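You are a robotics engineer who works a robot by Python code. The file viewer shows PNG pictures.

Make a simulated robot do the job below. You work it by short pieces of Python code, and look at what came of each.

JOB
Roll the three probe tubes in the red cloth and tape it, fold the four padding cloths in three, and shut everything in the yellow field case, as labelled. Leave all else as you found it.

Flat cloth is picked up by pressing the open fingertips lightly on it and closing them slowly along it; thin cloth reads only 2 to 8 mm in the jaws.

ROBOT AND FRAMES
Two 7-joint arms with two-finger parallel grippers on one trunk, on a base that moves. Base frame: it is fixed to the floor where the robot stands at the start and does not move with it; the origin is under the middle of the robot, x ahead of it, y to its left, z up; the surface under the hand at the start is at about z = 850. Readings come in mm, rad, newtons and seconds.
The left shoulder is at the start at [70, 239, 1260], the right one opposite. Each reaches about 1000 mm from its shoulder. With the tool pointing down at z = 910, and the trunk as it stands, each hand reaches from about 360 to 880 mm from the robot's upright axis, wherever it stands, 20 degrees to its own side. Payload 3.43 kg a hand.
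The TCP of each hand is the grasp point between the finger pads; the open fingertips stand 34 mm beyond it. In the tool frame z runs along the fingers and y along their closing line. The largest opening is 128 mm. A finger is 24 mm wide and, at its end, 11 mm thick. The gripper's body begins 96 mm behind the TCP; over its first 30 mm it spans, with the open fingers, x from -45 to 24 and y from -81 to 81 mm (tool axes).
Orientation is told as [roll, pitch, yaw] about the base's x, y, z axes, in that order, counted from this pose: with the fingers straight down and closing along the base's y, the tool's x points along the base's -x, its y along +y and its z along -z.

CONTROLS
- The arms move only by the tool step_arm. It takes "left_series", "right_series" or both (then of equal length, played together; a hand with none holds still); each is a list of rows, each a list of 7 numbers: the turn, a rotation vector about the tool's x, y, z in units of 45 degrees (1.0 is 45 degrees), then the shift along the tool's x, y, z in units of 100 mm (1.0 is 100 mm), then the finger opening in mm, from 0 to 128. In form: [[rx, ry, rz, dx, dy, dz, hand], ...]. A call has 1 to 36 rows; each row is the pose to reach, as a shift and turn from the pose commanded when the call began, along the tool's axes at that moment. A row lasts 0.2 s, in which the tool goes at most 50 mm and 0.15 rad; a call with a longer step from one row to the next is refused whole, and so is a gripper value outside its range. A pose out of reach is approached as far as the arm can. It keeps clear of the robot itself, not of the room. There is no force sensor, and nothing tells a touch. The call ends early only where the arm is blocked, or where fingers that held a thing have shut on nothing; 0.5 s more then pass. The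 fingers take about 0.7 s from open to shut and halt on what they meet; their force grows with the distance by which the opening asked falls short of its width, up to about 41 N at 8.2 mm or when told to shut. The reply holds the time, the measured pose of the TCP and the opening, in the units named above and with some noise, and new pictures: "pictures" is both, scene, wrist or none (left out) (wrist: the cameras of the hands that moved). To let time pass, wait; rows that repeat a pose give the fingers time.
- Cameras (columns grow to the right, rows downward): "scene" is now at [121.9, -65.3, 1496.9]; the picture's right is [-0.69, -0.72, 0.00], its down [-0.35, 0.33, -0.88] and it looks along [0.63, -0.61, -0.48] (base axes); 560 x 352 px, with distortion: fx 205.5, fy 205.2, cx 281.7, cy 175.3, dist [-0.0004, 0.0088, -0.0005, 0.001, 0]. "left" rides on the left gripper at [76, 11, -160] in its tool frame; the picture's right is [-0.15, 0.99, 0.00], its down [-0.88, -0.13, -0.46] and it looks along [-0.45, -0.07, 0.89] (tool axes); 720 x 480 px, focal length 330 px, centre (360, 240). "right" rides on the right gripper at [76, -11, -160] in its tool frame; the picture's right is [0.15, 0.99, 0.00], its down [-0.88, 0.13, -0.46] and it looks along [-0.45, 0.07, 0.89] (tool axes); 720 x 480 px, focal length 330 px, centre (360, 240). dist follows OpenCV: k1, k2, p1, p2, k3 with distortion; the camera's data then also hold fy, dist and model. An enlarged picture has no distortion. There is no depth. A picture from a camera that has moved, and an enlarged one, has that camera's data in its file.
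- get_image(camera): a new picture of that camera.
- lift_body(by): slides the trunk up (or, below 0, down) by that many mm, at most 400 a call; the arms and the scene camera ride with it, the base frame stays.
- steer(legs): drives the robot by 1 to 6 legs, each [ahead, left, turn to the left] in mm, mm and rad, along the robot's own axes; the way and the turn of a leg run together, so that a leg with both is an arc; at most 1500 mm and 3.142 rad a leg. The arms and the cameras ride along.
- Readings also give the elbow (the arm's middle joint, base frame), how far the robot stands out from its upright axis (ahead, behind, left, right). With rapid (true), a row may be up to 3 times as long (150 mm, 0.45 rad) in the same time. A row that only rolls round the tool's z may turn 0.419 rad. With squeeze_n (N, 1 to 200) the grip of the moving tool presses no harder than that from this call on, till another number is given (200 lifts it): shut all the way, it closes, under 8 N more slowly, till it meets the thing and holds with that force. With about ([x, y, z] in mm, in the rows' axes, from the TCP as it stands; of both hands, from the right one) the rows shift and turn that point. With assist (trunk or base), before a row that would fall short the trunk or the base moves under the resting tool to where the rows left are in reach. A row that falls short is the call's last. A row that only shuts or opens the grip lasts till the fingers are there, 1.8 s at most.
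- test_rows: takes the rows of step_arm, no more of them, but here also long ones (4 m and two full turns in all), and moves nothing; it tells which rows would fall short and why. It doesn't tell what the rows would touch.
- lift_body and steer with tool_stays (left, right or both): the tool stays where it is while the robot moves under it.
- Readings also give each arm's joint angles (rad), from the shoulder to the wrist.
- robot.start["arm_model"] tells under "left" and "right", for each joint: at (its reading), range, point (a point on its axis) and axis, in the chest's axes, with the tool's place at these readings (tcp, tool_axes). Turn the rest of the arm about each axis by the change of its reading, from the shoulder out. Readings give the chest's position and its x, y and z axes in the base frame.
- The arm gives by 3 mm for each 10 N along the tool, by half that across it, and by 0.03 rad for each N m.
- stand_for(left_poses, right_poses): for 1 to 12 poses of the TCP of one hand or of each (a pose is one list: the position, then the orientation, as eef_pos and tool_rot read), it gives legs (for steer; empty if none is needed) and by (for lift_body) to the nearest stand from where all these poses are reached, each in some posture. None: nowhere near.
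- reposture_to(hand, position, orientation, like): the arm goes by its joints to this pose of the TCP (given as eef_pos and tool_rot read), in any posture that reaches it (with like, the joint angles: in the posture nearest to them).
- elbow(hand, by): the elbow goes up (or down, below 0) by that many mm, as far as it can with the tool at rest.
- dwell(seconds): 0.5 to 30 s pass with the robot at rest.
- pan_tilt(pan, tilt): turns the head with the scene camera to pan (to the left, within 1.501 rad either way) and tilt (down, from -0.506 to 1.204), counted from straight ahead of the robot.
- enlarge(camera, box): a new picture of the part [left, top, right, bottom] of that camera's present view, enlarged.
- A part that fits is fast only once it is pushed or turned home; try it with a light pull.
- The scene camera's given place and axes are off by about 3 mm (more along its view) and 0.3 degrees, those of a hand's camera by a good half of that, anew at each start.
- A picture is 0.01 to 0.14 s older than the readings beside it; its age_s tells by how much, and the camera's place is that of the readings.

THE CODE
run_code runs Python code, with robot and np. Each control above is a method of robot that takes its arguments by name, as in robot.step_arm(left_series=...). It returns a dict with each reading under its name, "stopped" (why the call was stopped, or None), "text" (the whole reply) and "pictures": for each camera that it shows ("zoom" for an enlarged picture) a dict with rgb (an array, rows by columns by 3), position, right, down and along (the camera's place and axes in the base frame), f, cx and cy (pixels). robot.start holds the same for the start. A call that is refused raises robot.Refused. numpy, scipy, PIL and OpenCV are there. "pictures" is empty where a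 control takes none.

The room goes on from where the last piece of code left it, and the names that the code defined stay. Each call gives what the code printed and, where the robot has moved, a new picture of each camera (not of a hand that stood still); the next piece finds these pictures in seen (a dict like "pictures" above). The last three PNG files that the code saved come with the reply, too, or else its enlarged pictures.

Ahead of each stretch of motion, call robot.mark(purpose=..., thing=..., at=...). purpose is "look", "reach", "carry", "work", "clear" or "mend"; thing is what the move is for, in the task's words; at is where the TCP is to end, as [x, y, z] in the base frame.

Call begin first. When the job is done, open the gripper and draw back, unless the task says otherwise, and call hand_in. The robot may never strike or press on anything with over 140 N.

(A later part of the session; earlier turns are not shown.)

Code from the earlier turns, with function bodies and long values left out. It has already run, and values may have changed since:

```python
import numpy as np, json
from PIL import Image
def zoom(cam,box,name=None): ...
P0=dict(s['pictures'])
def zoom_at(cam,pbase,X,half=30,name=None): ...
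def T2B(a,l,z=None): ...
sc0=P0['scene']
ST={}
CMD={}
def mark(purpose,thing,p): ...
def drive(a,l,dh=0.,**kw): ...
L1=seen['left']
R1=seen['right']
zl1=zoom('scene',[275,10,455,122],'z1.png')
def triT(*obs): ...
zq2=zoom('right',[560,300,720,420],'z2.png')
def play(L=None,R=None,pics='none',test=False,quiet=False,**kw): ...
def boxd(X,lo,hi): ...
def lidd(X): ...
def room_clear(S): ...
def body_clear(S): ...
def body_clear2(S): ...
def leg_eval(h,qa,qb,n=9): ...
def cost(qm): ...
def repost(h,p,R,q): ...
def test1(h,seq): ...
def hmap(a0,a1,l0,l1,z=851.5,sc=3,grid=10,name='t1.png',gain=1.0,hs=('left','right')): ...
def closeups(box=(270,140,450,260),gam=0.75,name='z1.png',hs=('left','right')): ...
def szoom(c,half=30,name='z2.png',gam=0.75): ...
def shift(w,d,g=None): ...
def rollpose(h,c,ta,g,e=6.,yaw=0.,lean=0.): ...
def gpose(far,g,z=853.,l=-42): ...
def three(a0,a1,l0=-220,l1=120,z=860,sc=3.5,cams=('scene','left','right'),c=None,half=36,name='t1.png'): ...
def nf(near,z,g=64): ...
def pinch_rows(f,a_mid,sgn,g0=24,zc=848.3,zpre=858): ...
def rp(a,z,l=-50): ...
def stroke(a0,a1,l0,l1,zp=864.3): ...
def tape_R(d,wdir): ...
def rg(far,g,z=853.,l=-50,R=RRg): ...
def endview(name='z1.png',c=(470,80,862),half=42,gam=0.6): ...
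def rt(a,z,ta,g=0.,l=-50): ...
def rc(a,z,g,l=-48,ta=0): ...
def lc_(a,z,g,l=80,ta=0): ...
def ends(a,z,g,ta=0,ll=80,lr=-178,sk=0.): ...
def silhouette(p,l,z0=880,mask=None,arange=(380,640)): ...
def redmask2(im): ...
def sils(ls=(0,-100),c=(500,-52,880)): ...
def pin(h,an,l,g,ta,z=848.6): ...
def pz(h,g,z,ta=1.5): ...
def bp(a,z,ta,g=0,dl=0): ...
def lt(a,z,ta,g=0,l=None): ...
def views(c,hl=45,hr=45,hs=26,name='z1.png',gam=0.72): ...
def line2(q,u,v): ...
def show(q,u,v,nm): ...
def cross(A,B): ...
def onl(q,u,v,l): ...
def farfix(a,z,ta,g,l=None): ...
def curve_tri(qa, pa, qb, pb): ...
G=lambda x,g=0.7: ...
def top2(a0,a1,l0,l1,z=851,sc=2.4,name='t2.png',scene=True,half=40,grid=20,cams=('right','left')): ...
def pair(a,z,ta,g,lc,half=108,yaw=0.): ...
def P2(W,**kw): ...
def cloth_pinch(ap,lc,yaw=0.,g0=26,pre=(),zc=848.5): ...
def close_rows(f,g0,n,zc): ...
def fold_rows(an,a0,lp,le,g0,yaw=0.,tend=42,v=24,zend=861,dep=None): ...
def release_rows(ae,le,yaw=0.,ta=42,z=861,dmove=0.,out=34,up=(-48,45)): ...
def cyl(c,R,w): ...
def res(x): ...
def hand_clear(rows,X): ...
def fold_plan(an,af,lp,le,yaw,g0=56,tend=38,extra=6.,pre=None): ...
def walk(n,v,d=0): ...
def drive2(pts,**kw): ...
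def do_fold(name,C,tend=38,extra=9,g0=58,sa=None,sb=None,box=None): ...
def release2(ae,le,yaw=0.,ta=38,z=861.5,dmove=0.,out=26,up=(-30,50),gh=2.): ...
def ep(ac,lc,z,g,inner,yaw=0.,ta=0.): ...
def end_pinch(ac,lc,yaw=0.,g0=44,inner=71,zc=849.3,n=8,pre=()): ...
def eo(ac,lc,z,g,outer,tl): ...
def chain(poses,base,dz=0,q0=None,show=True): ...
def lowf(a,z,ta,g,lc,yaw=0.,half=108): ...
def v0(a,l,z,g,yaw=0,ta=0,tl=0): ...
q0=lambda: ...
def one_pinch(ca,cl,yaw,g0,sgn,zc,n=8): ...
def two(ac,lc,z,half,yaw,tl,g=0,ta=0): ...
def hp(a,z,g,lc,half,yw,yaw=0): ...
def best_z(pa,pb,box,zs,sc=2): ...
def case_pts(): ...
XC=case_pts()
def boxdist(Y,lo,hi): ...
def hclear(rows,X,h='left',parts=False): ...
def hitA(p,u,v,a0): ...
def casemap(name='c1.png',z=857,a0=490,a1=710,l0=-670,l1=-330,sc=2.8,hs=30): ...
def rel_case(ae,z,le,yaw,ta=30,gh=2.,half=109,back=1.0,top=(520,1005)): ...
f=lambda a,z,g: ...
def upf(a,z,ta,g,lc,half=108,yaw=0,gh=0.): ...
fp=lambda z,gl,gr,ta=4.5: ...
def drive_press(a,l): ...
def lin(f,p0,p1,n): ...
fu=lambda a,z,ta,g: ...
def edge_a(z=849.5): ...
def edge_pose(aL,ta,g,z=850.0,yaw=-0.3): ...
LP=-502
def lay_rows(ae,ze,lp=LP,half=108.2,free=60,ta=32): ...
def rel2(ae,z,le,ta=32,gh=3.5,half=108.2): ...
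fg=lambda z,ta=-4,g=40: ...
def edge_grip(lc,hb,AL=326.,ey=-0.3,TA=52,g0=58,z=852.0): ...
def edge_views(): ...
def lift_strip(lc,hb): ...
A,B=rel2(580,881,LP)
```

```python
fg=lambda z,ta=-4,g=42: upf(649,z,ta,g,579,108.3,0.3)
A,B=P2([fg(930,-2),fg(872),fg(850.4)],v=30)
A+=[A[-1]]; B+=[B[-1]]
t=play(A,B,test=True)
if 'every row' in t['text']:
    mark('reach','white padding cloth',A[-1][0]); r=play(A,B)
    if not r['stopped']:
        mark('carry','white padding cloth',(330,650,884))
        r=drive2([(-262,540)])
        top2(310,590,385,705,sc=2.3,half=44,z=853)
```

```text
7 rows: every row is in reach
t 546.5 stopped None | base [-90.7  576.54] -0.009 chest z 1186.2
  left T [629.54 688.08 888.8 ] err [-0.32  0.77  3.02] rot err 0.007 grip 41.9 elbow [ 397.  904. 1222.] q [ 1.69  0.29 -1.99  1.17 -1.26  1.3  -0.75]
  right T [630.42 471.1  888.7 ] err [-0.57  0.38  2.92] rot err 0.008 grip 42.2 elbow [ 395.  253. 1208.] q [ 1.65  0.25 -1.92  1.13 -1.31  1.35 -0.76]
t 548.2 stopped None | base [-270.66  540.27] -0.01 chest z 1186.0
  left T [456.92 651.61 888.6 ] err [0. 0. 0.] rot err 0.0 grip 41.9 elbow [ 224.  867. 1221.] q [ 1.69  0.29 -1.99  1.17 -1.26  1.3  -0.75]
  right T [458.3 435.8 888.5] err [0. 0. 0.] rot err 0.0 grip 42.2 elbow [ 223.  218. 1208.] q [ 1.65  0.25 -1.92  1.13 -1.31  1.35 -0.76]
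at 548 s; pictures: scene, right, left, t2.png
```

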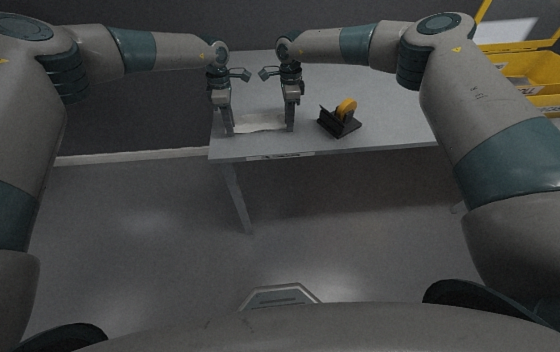

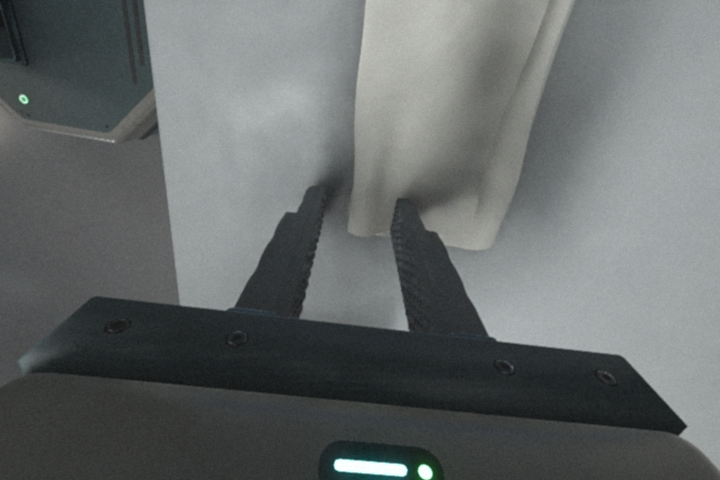

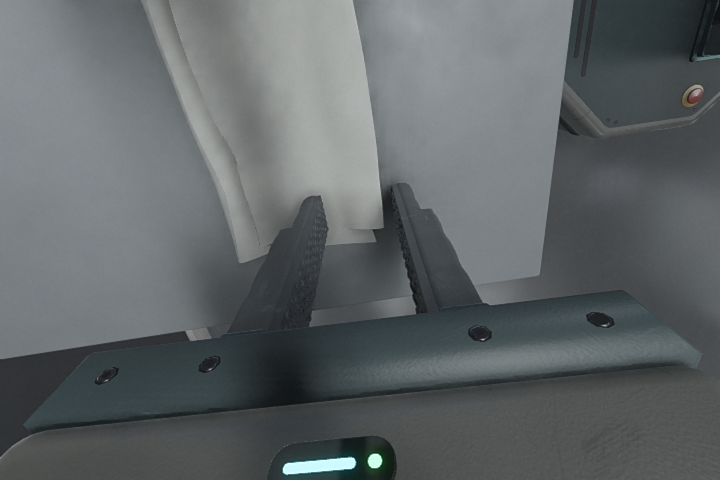

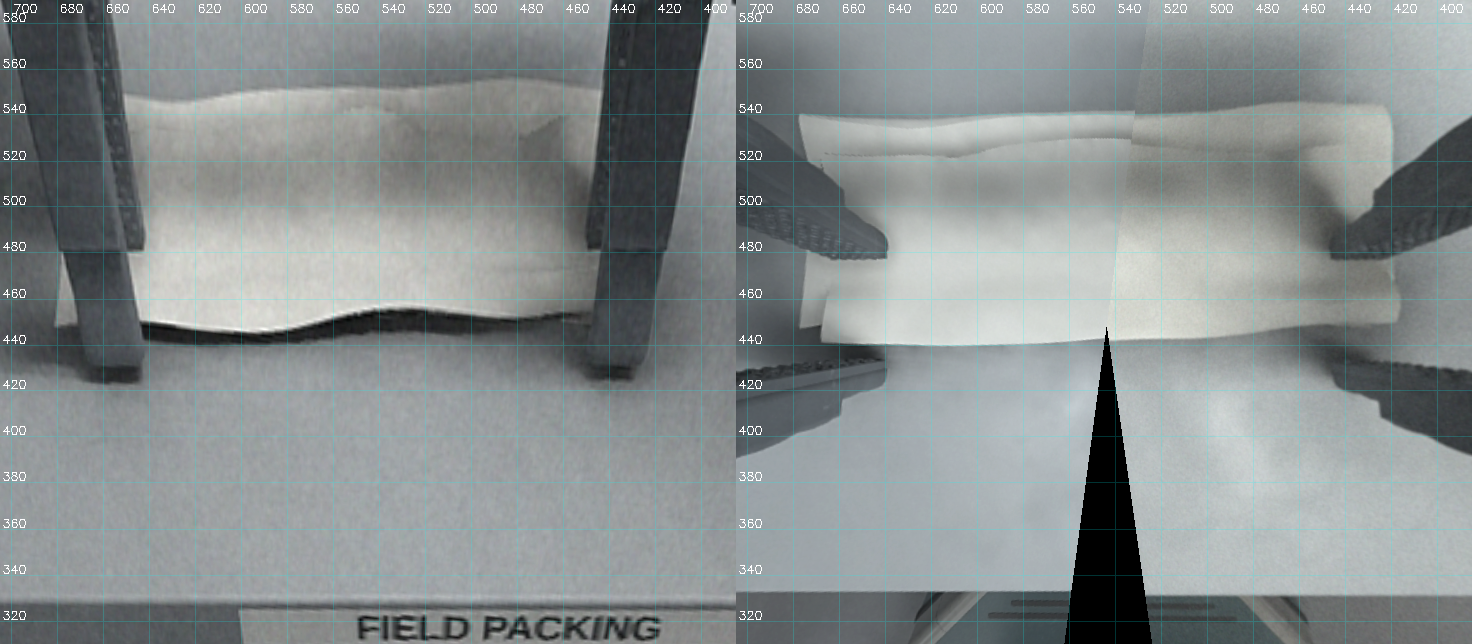

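```python
lcb=(CMD['left'][0][1]+CMD['right'][0][1])/2; hb=108.2
A,B=edge_grip(lcb,hb,AL=325.3)
t=play(A,B,test=True)
if 'every row' in t['text']:
    mark('reach','white padding cloth',A[-1][0]); r=play(A,B); edge_views()
```

```text
26 rows: every row is in reach
t 554.7 stopped None | base [-270.78  540.33] -0.01 chest z 1187.0
  left T [299.81 651.91 874.2 ] err [-0.35 -0.14  2.65] rot err 0.01 grip 3.5 elbow [ 207.  928. 1192.] q [ 1.63  0.43 -2.25  2.34 -2.82  1.57  0.65]
  right T [299.43 436.43 875.3 ] err [0.41 0.78 3.75] rot err 0.018 grip 3.8 elbow [ 206.  157. 1180.] q [ 1.6   0.39 -2.2   2.31 -2.81  1.61  0.62]
at 555 s; pictures: scene, right, left, z1_left.png, z2_right.png, z3_scene.png
```

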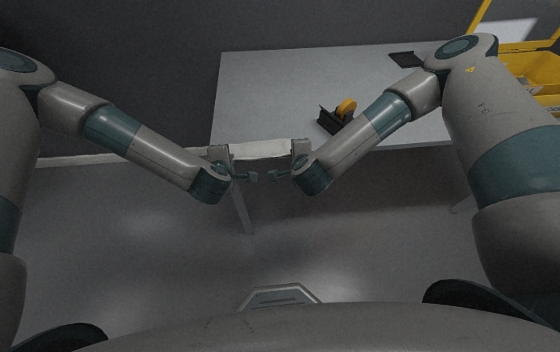

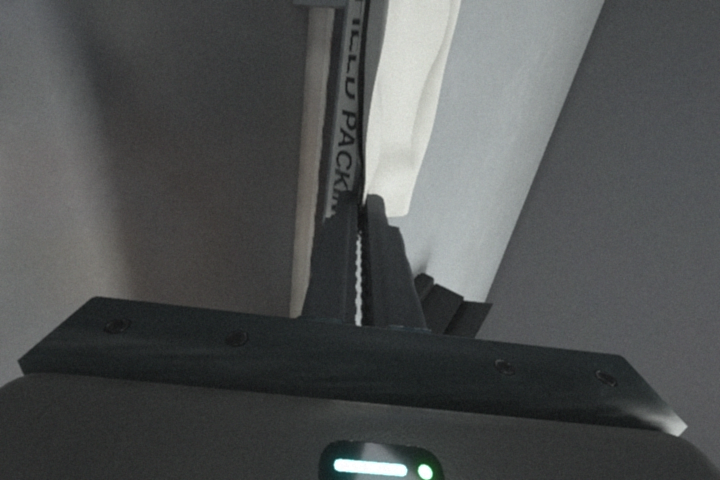

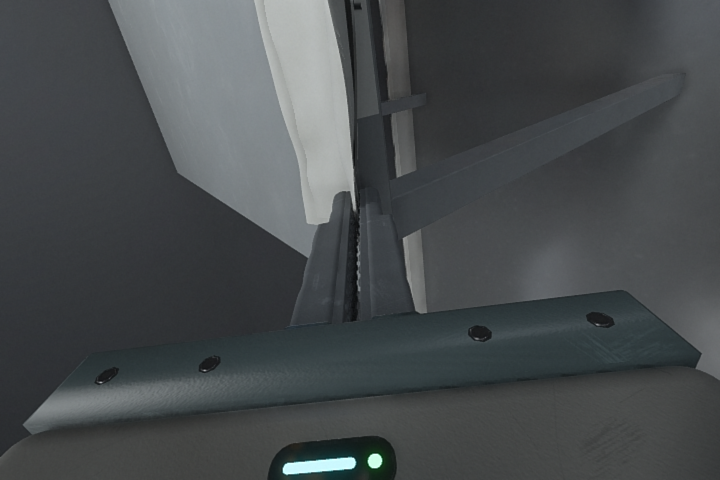

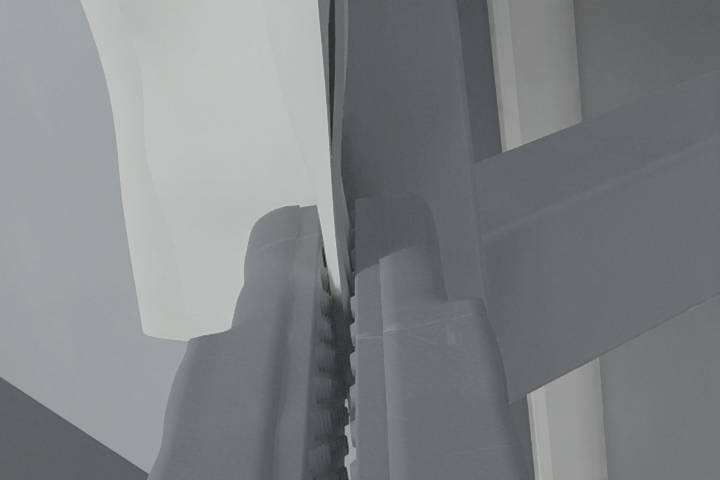

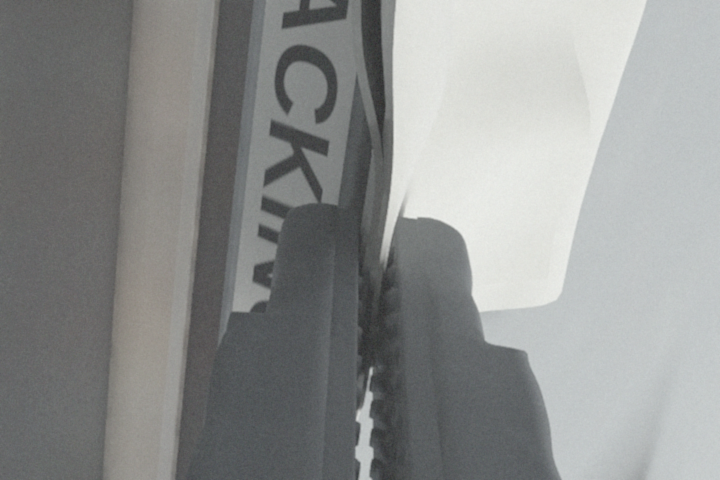

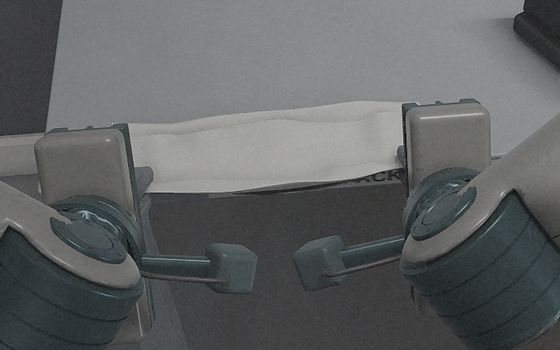

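```python
A,B=lift_strip(lcb,hb)
mark('carry','white padding cloth',(565,-394,916)); r=play(A,B)
Q=views((550,lcb,1020),hl=0,hr=0,hs=40,name='z1.png')
print([hitA(Q['scene'],280,v_,560) for v_ in (150,200,250)])
```

```text
t 557.5 stopped None | base [-270.85  540.21] -0.01 chest z 1185.6
  left T [ 529.46  652.14 1095.6 ] err [-0.43 -0.05  0.16] rot err 0.001 grip 3.5 elbow [ 183.  906. 1344.] q [ 2.    0.38 -1.98  1.43 -1.61  1.12 -0.51]
  right T [ 525.6   436.09 1095.5 ] err [-0.51  0.27  0.06] rot err 0.002 grip 3.2 elbow [ 186.  178. 1331.] q [ 1.96  0.35 -1.9   1.41 -1.65  1.18 -0.46]
[array([ 560.,  542., 1033.]), array([560., 546., 994.]), array([560., 550., 951.])]
at 558 s; pictures: scene, right, left, z1_scene.png
```

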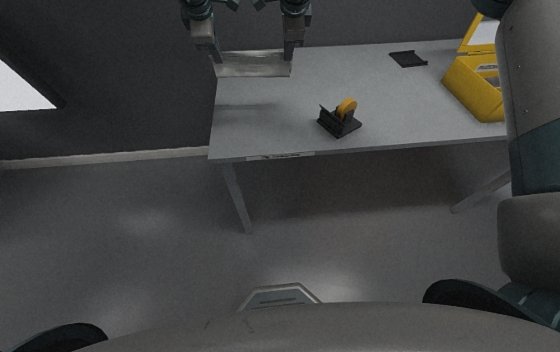

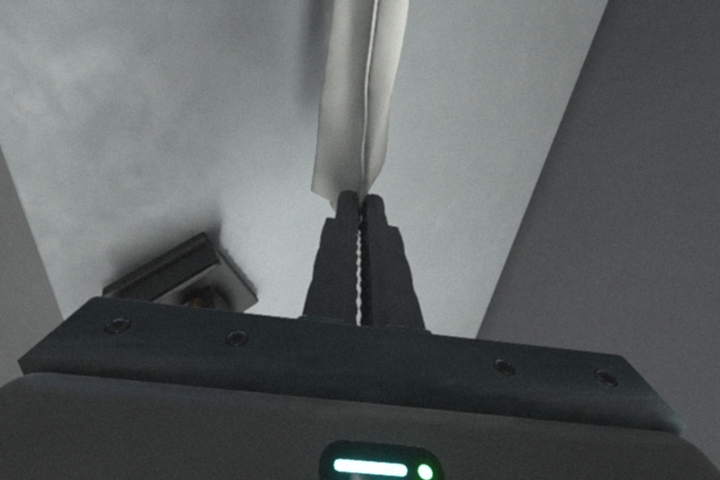

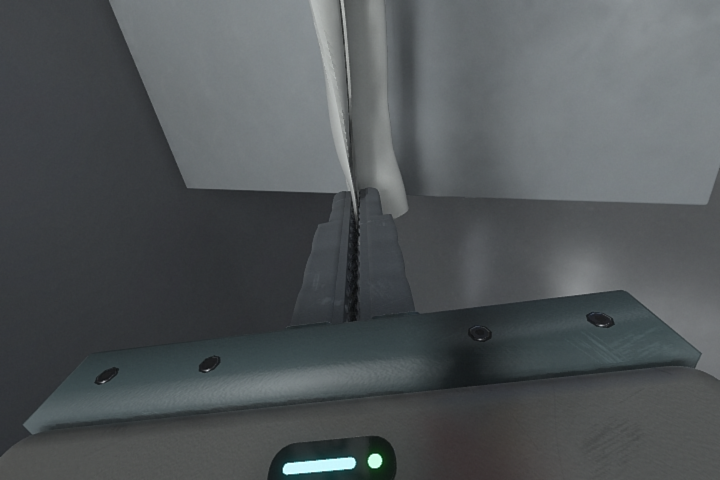

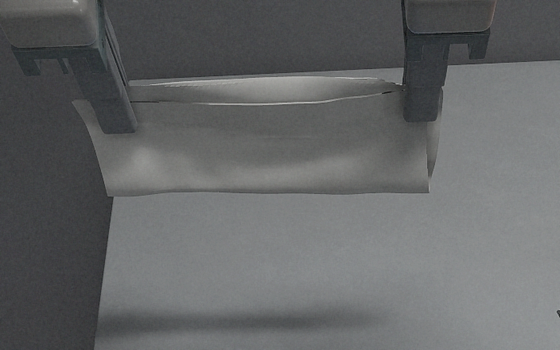

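```python
r=drive(-215,-503)
Q=casemap(z=874,hs=0,name='c0.png')
A,B=lay_rows(581,890,free=64)
print(hclear(A,XC,parts=True),hclear(B,XC,parts=True))
t=play(A,B,test=True)
```

```text
t 563.8 stopped None | base [-207.35 -508.74] -0.012 chest z 1185.6
  left T [ 589.2  -392.37 1095.2 ] err [0. 0. 0.] rot err 0.0 grip 3.5 elbow [ 241. -139. 1343.] q [ 2.    0.38 -1.98  1.43 -1.61  1.11 -0.51]
  right T [ 586.25 -608.68 1095.  ] err [0. 0. 0.] rot err 0.0 grip 3.2 elbow [ 249. -868. 1331.] q [ 1.96  0.35 -1.9   1.41 -1.65  1.18 -0.46]
{'finger': 37.5, 'housing': 43.8, 'wrist': 75.1, 'cam': 85.1} {'finger': 34.2, 'housing': 37.9, 'wrist': 73.0, 'cam': 84.0}
10 rows: every row is in reach
at 564 s; pictures: scene, right, left, c0.png
```

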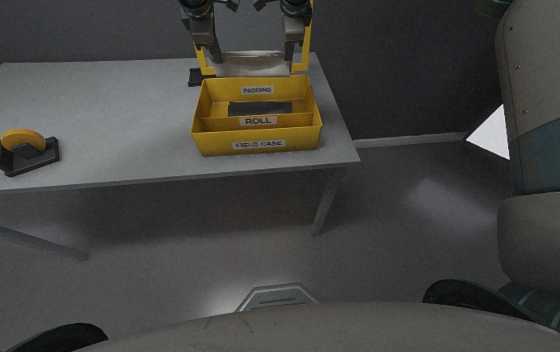

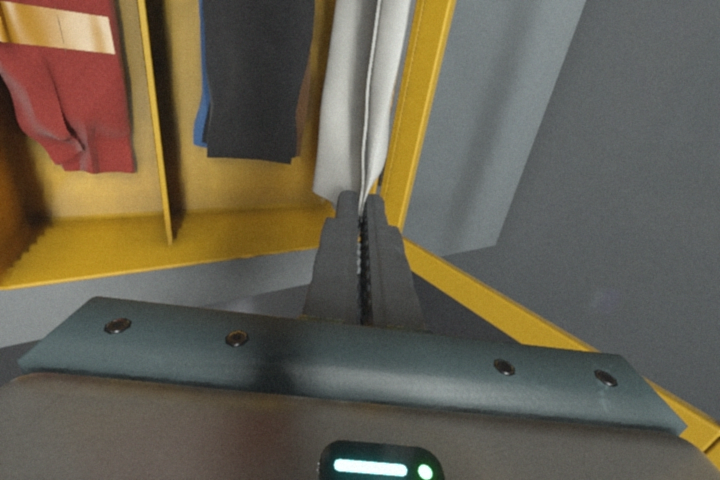

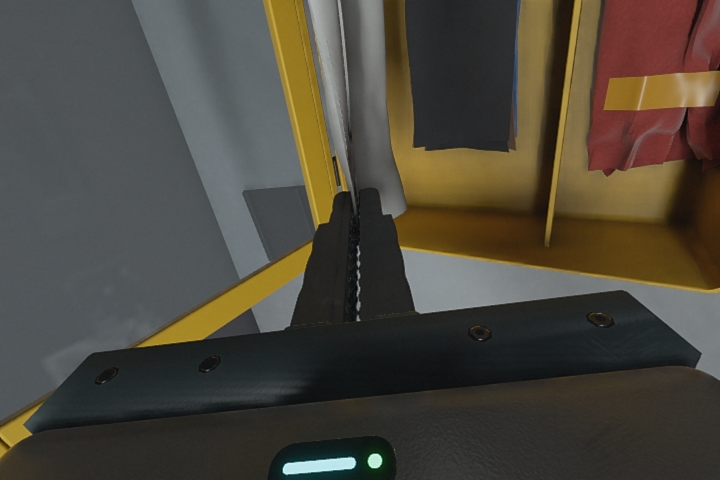

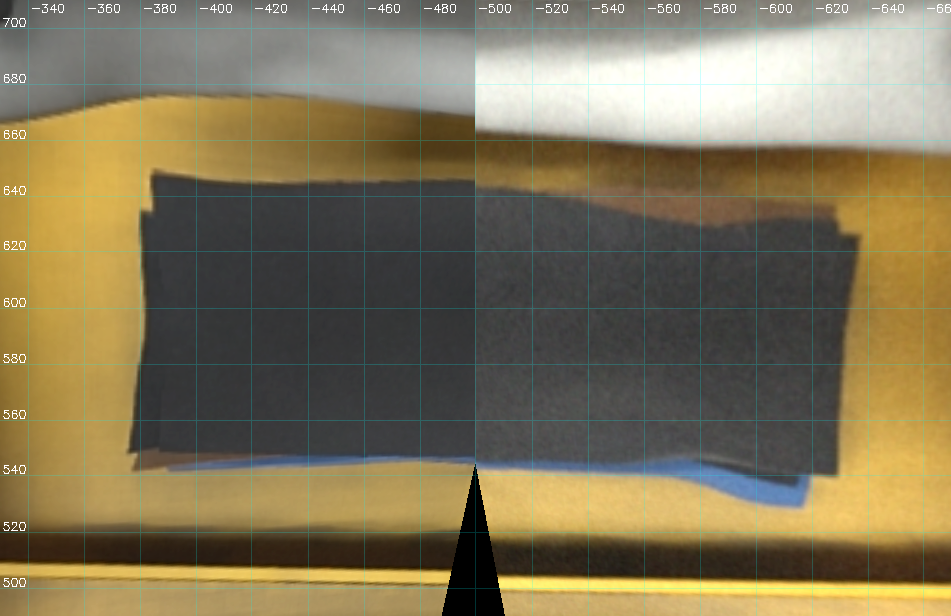

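```python
mark('carry','white padding cloth',A[-1][0]); r=play(A,B); Q=casemap(z=882)
```

```text
t 566.3 stopped None | base [-207.35 -508.74] -0.012 chest z 1185.9
  left T [ 564.96 -393.05  919.2 ] err [0.08 0.45 0.37] rot err 0.004 grip 3.5 elbow [ 265. -132. 1259.] q [ 1.79  0.4  -2.1   1.58 -1.97  0.94 -0.18]
  right T [ 561.15 -610.02  919.3 ] err [ 0.06 -0.15  0.47] rot err 0.007 grip 3.2 elbow [ 267. -878. 1245.] q [ 1.75  0.37 -2.03  1.57 -2.    1.01 -0.15]
at 566 s; pictures: scene, right, left, c1.png, z1_scene.png
```

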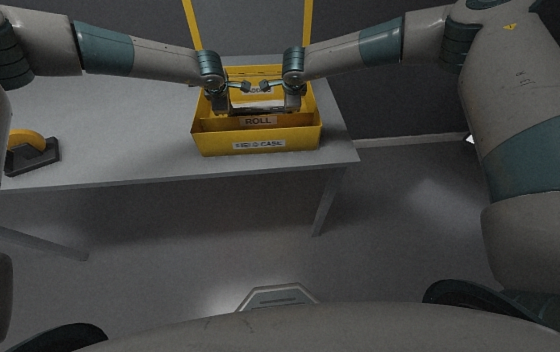

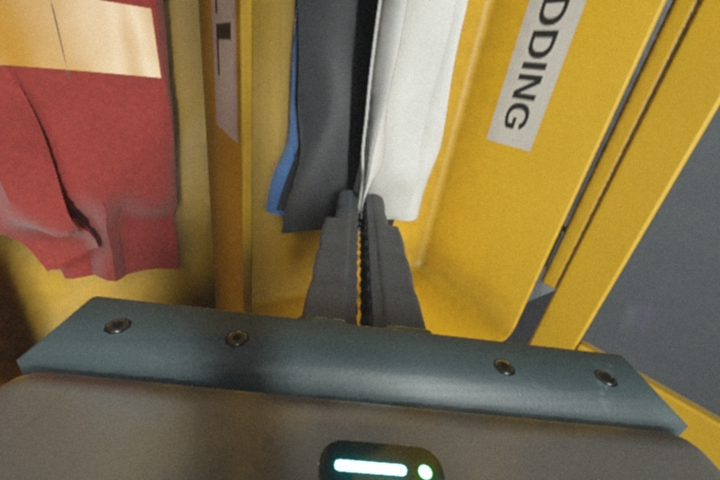

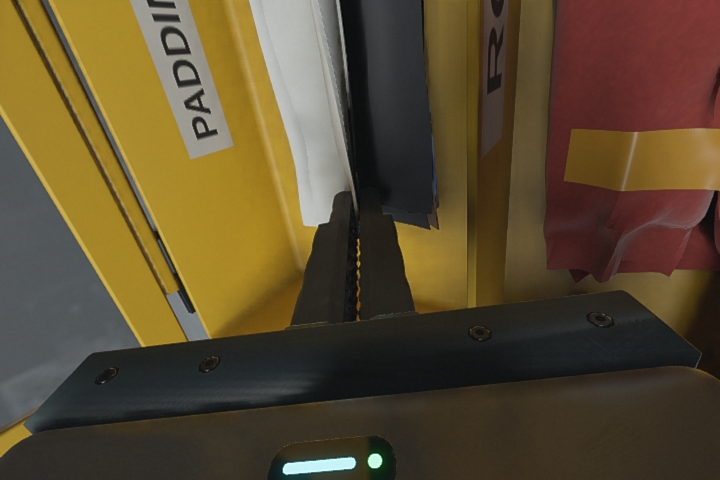

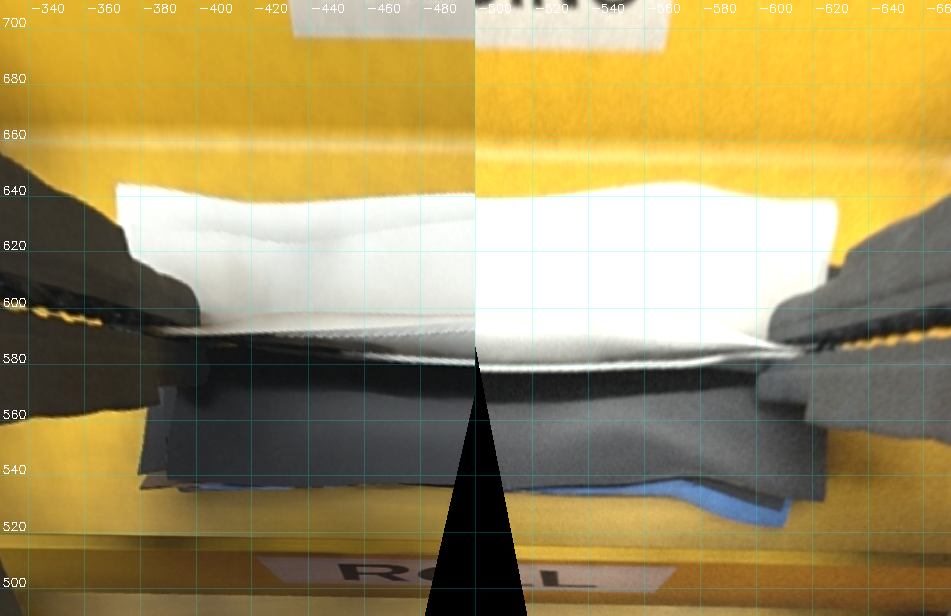

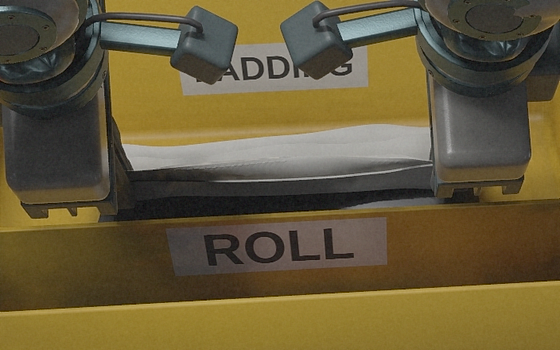

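```python
A,B=rel2(581,890,LP)
print(hclear(A,XC,parts=True),hclear(B,XC,parts=True))
mark('clear','white padding cloth',A[-1][0]); r=play(A,B); Q=casemap(z=878,a0=385,a1=710,l0=-700,l1=-300,sc=2.6)
```

```text
{'finger': 27.9, 'housing': 43.8, 'wrist': 78.7, 'cam': 88.7} {'finger': 24.8, 'housing': 38.0, 'wrist': 76.5, 'cam': 87.6}
t 569.5 stopped None | base [-207.44 -508.76] -0.012 chest z 1185.7
  left T [ 518.34 -393.67 1044.2 ] err [-0.48  0.13  0.22] rot err 0.002 grip 42.2 elbow [ 259. -161. 1314.] q [ 1.91  0.33 -1.93  1.26 -1.22  1.42 -0.72]
  right T [ 518.71 -609.97 1044.4 ] err [-0.1   0.23  0.42] rot err 0.002 grip 42.2 elbow [ 264. -847. 1303.] q [ 1.87  0.3  -1.87  1.23 -1.26  1.46 -0.7 ]
at 569 s; pictures: scene, right, left, c1.png, z1_scene.png
```

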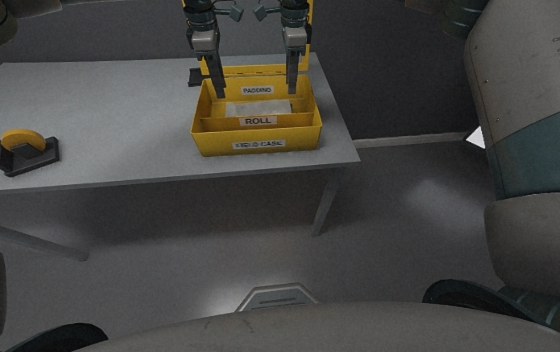

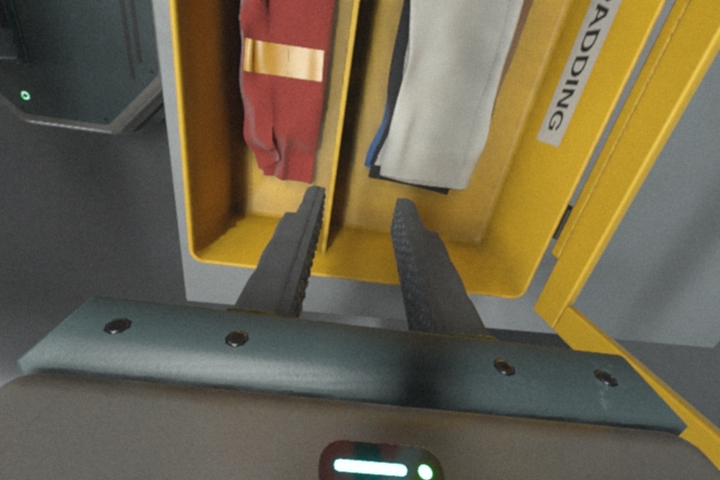

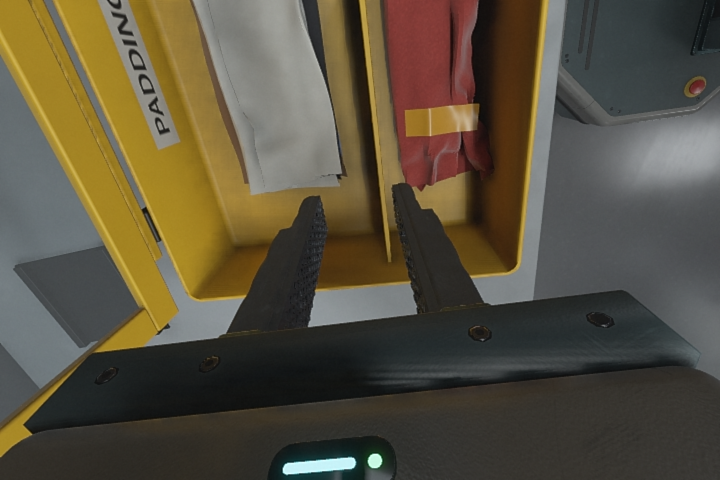

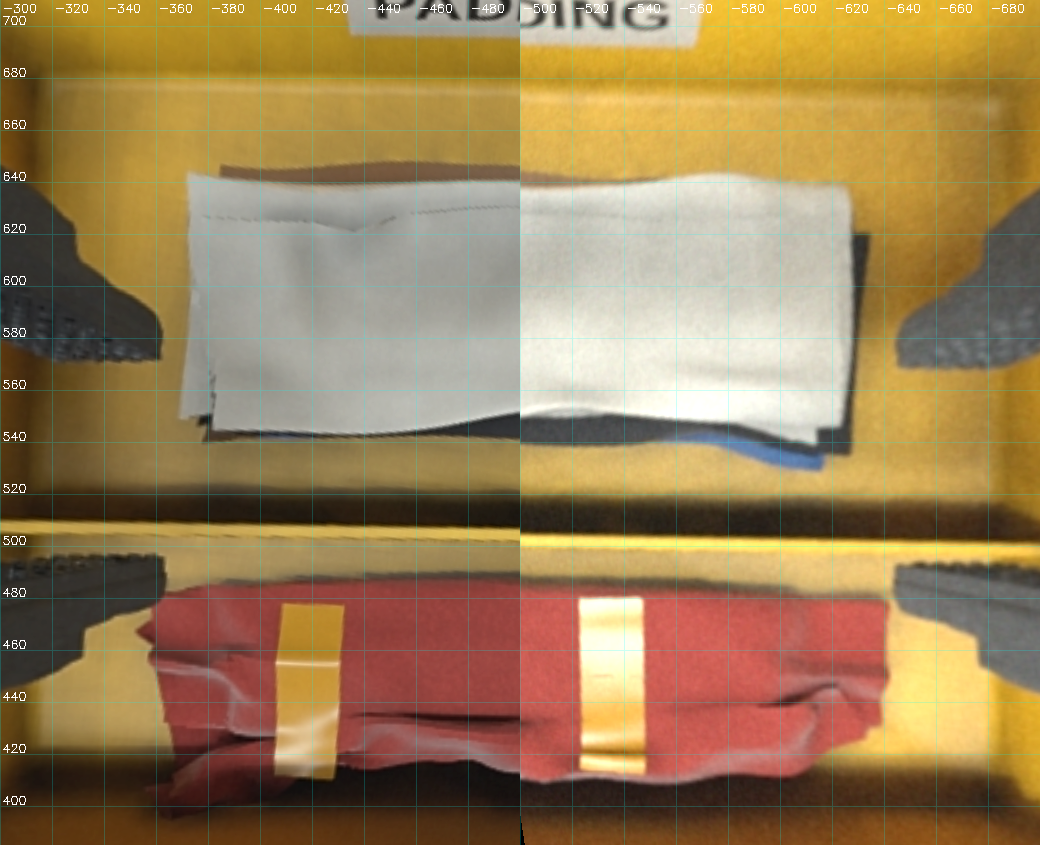

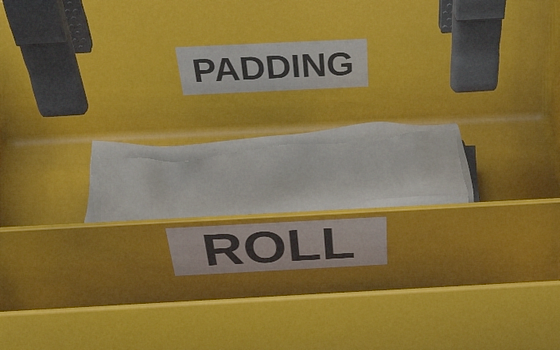

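```python
mark('look','lid of the field case',CMD['left'][0])
r=robot.pan_tilt(pan=0.0,tilt=0.5); ST['r']=r
Ps=robot.get_image(camera='scene')['pictures']['scene']
qa=zoom_at('scene',Ps,T2B(755,-497,1270),half=36); Image.fromarray(G(qa['rgb'],0.6)).resize((1120,700)).save('l1.png')
qb=zoom_at('scene',Ps,T2B(560,-497,940),half=50); Image.fromarray(G(qb['rgb'],0.7)).resize((1120,700)).save('l2.png')
```

```text
at 571 s; pictures: scene, l1.png, l2.png
```

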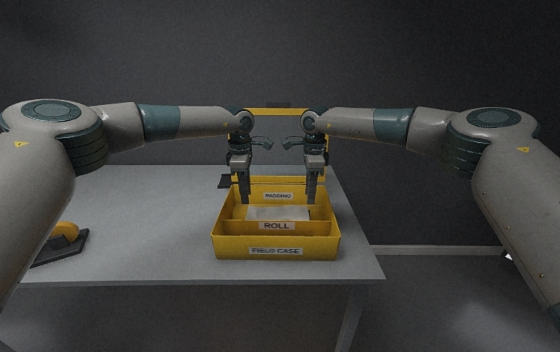

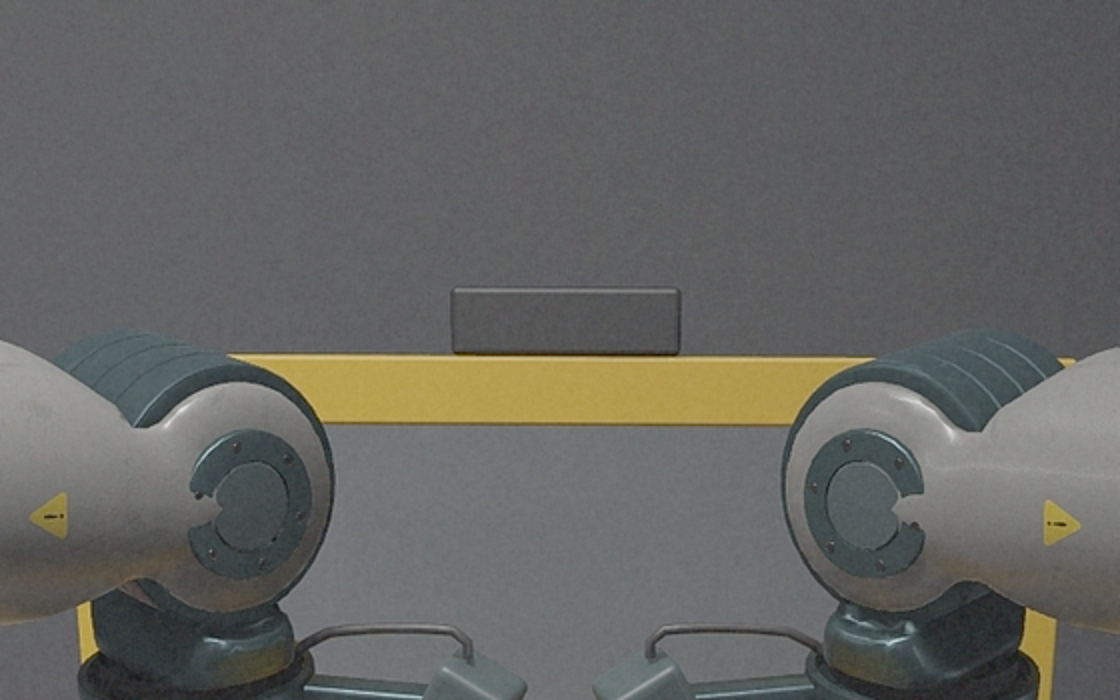

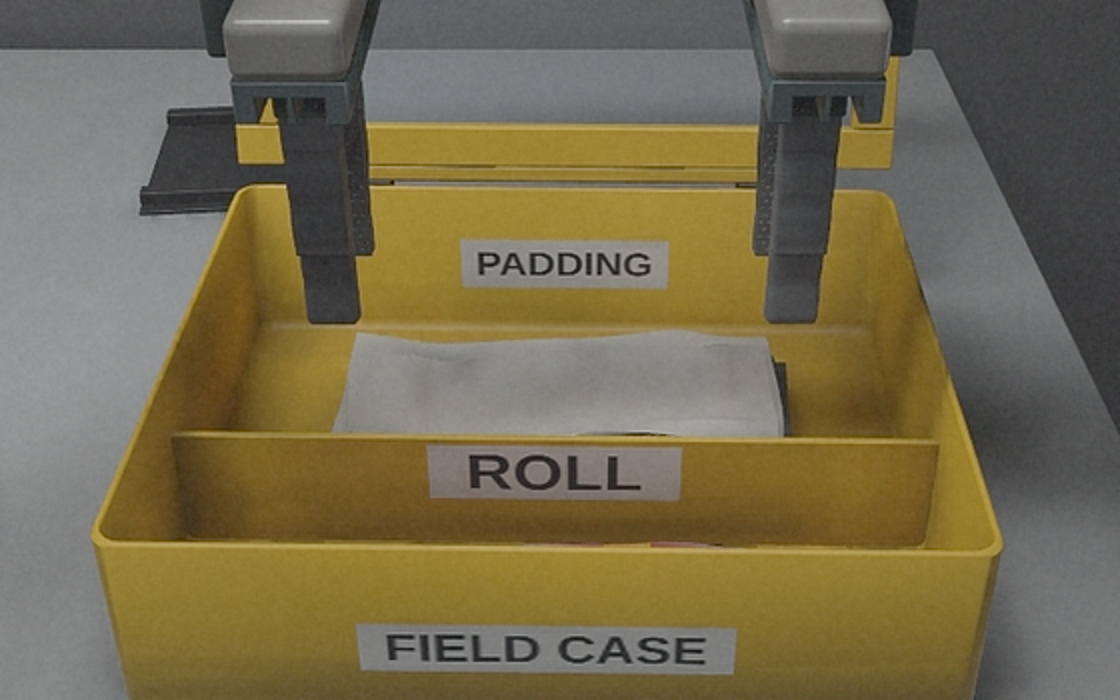

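```python
print('tab top right',triT((qa,682/2,290/2),(zl1,774/2,58/2)))
print('tab bottom right',triT((qa,679/2,355/2),(zl1,752/2,141/2)))
Pl=robot.get_image(camera='left')['pictures']['left']; Pr=robot.get_image(camera='right')['pictures']['right']
hl_=zoom('left',[80.,150.,290.,370.]); Image.fromarray(G(hl_['rgb'],0.7)).save('h1.png')
hr_=zoom('right',[470.,160.,690.,370.]); Image.fromarray(G(hr_['rgb'],0.7)).save('h2.png')
print(hl_['rgb'].shape,hr_['rgb'].shape)
# older views of the lid
ims=[G(p['rgb'],0.7) for p in (L1,R1,P0['right'])]+[np.array(Image.fromarray(G(sc0['rgb'],0.7)).resize((720,480)))]
Image.fromarray(np.vstack([np.hstack(ims[:2]),np.hstack(ims[2:])])).save('old.png')
```

```text
tab top right (array([ 762.8, -544.7, 1290. ]), [1.0, 1.0])
tab bottom right (array([ 754.8, -543.7, 1267.1]), [0.7, 0.7])
(480, 720, 3) (480, 720, 3)
at 571 s; pictures: h1.png, h2.png, old.png
```

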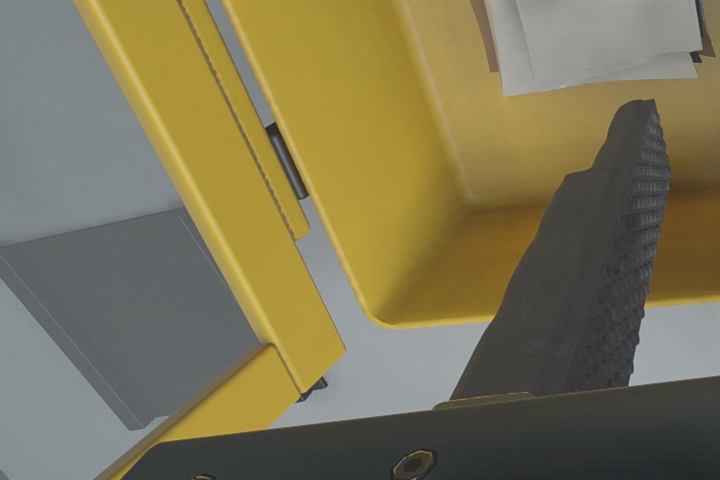

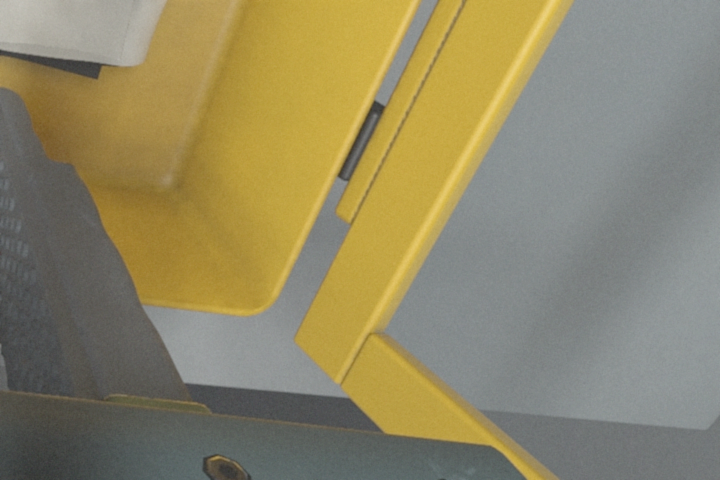

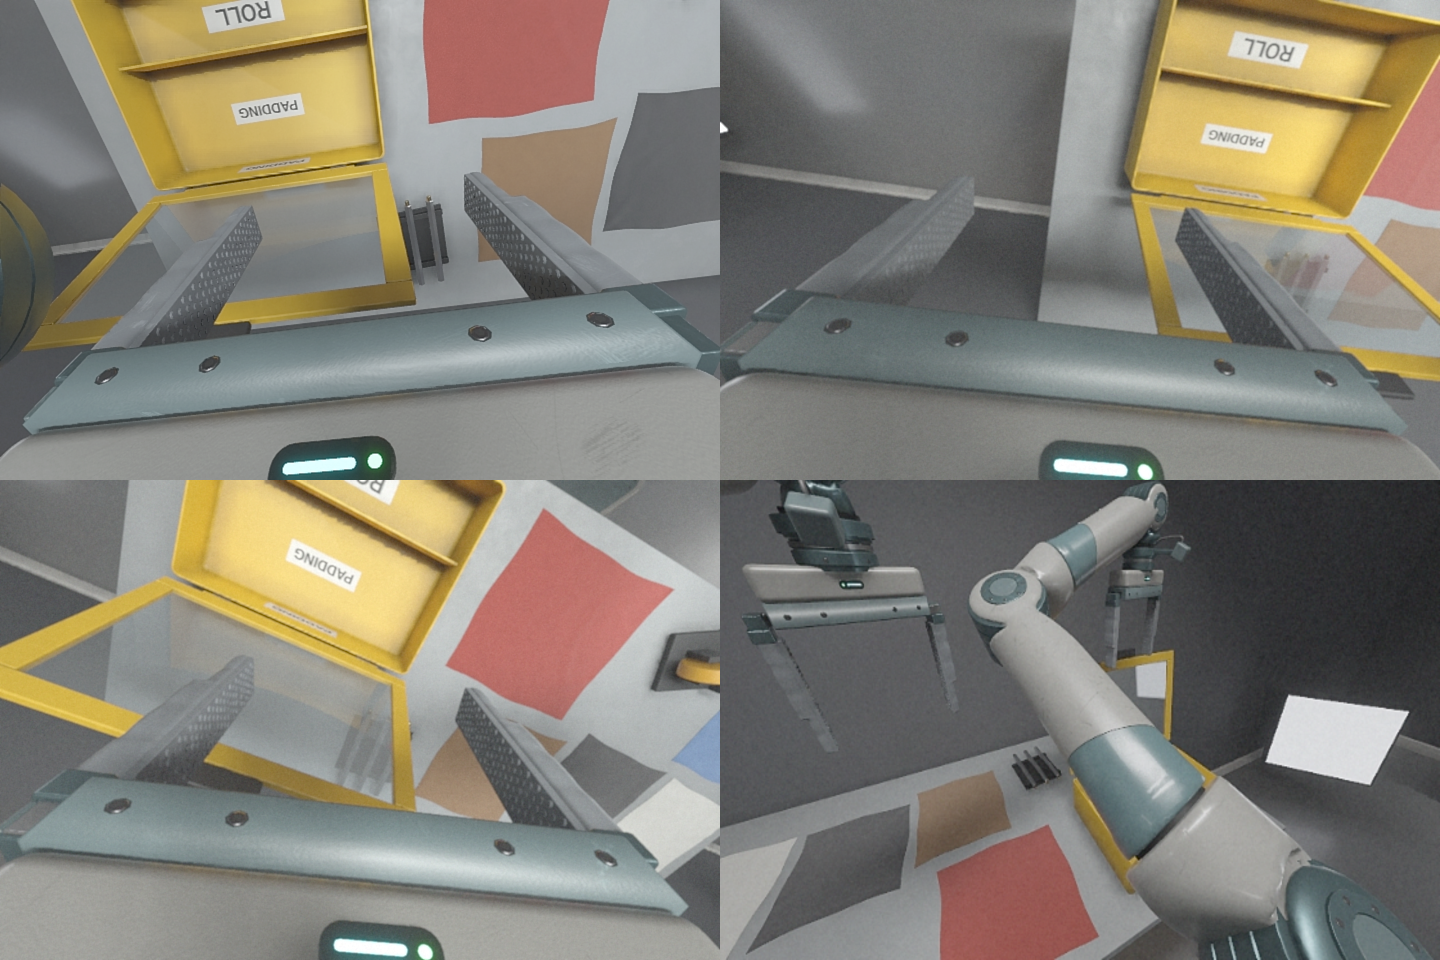

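```python
print('hinge L inner end',triT((hl_,271,126),(qb,394/2,183/2)))
print('hinge R inner end',triT((hr_,378,104),(qb,736/2,185/2)))
print('lid bottom L',triT((hl_,346,349),(qb,238/2,164/2)))
print('lid bottom R',triT((hr_,295,340),(qb,891/2,168/2)))
print('bar corner L',triT((hl_,303,393),(qb,236/2,124/2)))
print('bar corner R',triT((hr_,340,384),(qb,894/2,128/2)))
print('front rim L',triT((Pl,514,268),(qb,97/2,540/2)),'R',triT((Pr,193,259),(qb,998/2,549/2)))
def crop(p,u,v,h=30,s=8):
    im=G(p['rgb'],0.6)[max(v-h,0):v+h,max(u-h,0):u+h]; return np.array(Image.fromarray(im).resize((im.shape[1]*s,im.shape[0]*s),Image.BICUBIC))
Image.fromarray(np.hstack([crop(L1,405,290),crop(R1,685,385),crop(P0['right'],210,290)])).save('old2.png')
print(zq2['rgb'].shape); Image.fromarray(G(zq2['rgb'],0.6)).save('old3.png')
```

```text
hinge L inner end (array([ 699.4, -394.9,  959.6]), [2.5, 2.5])
hinge R inner end (array([ 687.2, -602.6,  966.1]), [0.2, 0.2])
lid bottom L (array([ 706.8, -297.1,  968.3]), [2.1, 2.1])
lid bottom R (array([ 689.1, -696.4,  977. ]), [0.4, 0.4])
bar corner L (array([ 709.3, -298.2,  995.3]), [1.8, 1.8])
bar corner R (array([ 692.8, -695.9, 1002.3]), [0.1, 0.1])
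front rim L (array([ 401.9, -299. ,  958.5]), [2.4, 2.4]) R (array([ 393. , -689.3,  963.1]), [1.5, 1.5])
(480, 720, 3)
at 571 s; pictures: old2.png, old3.png
```

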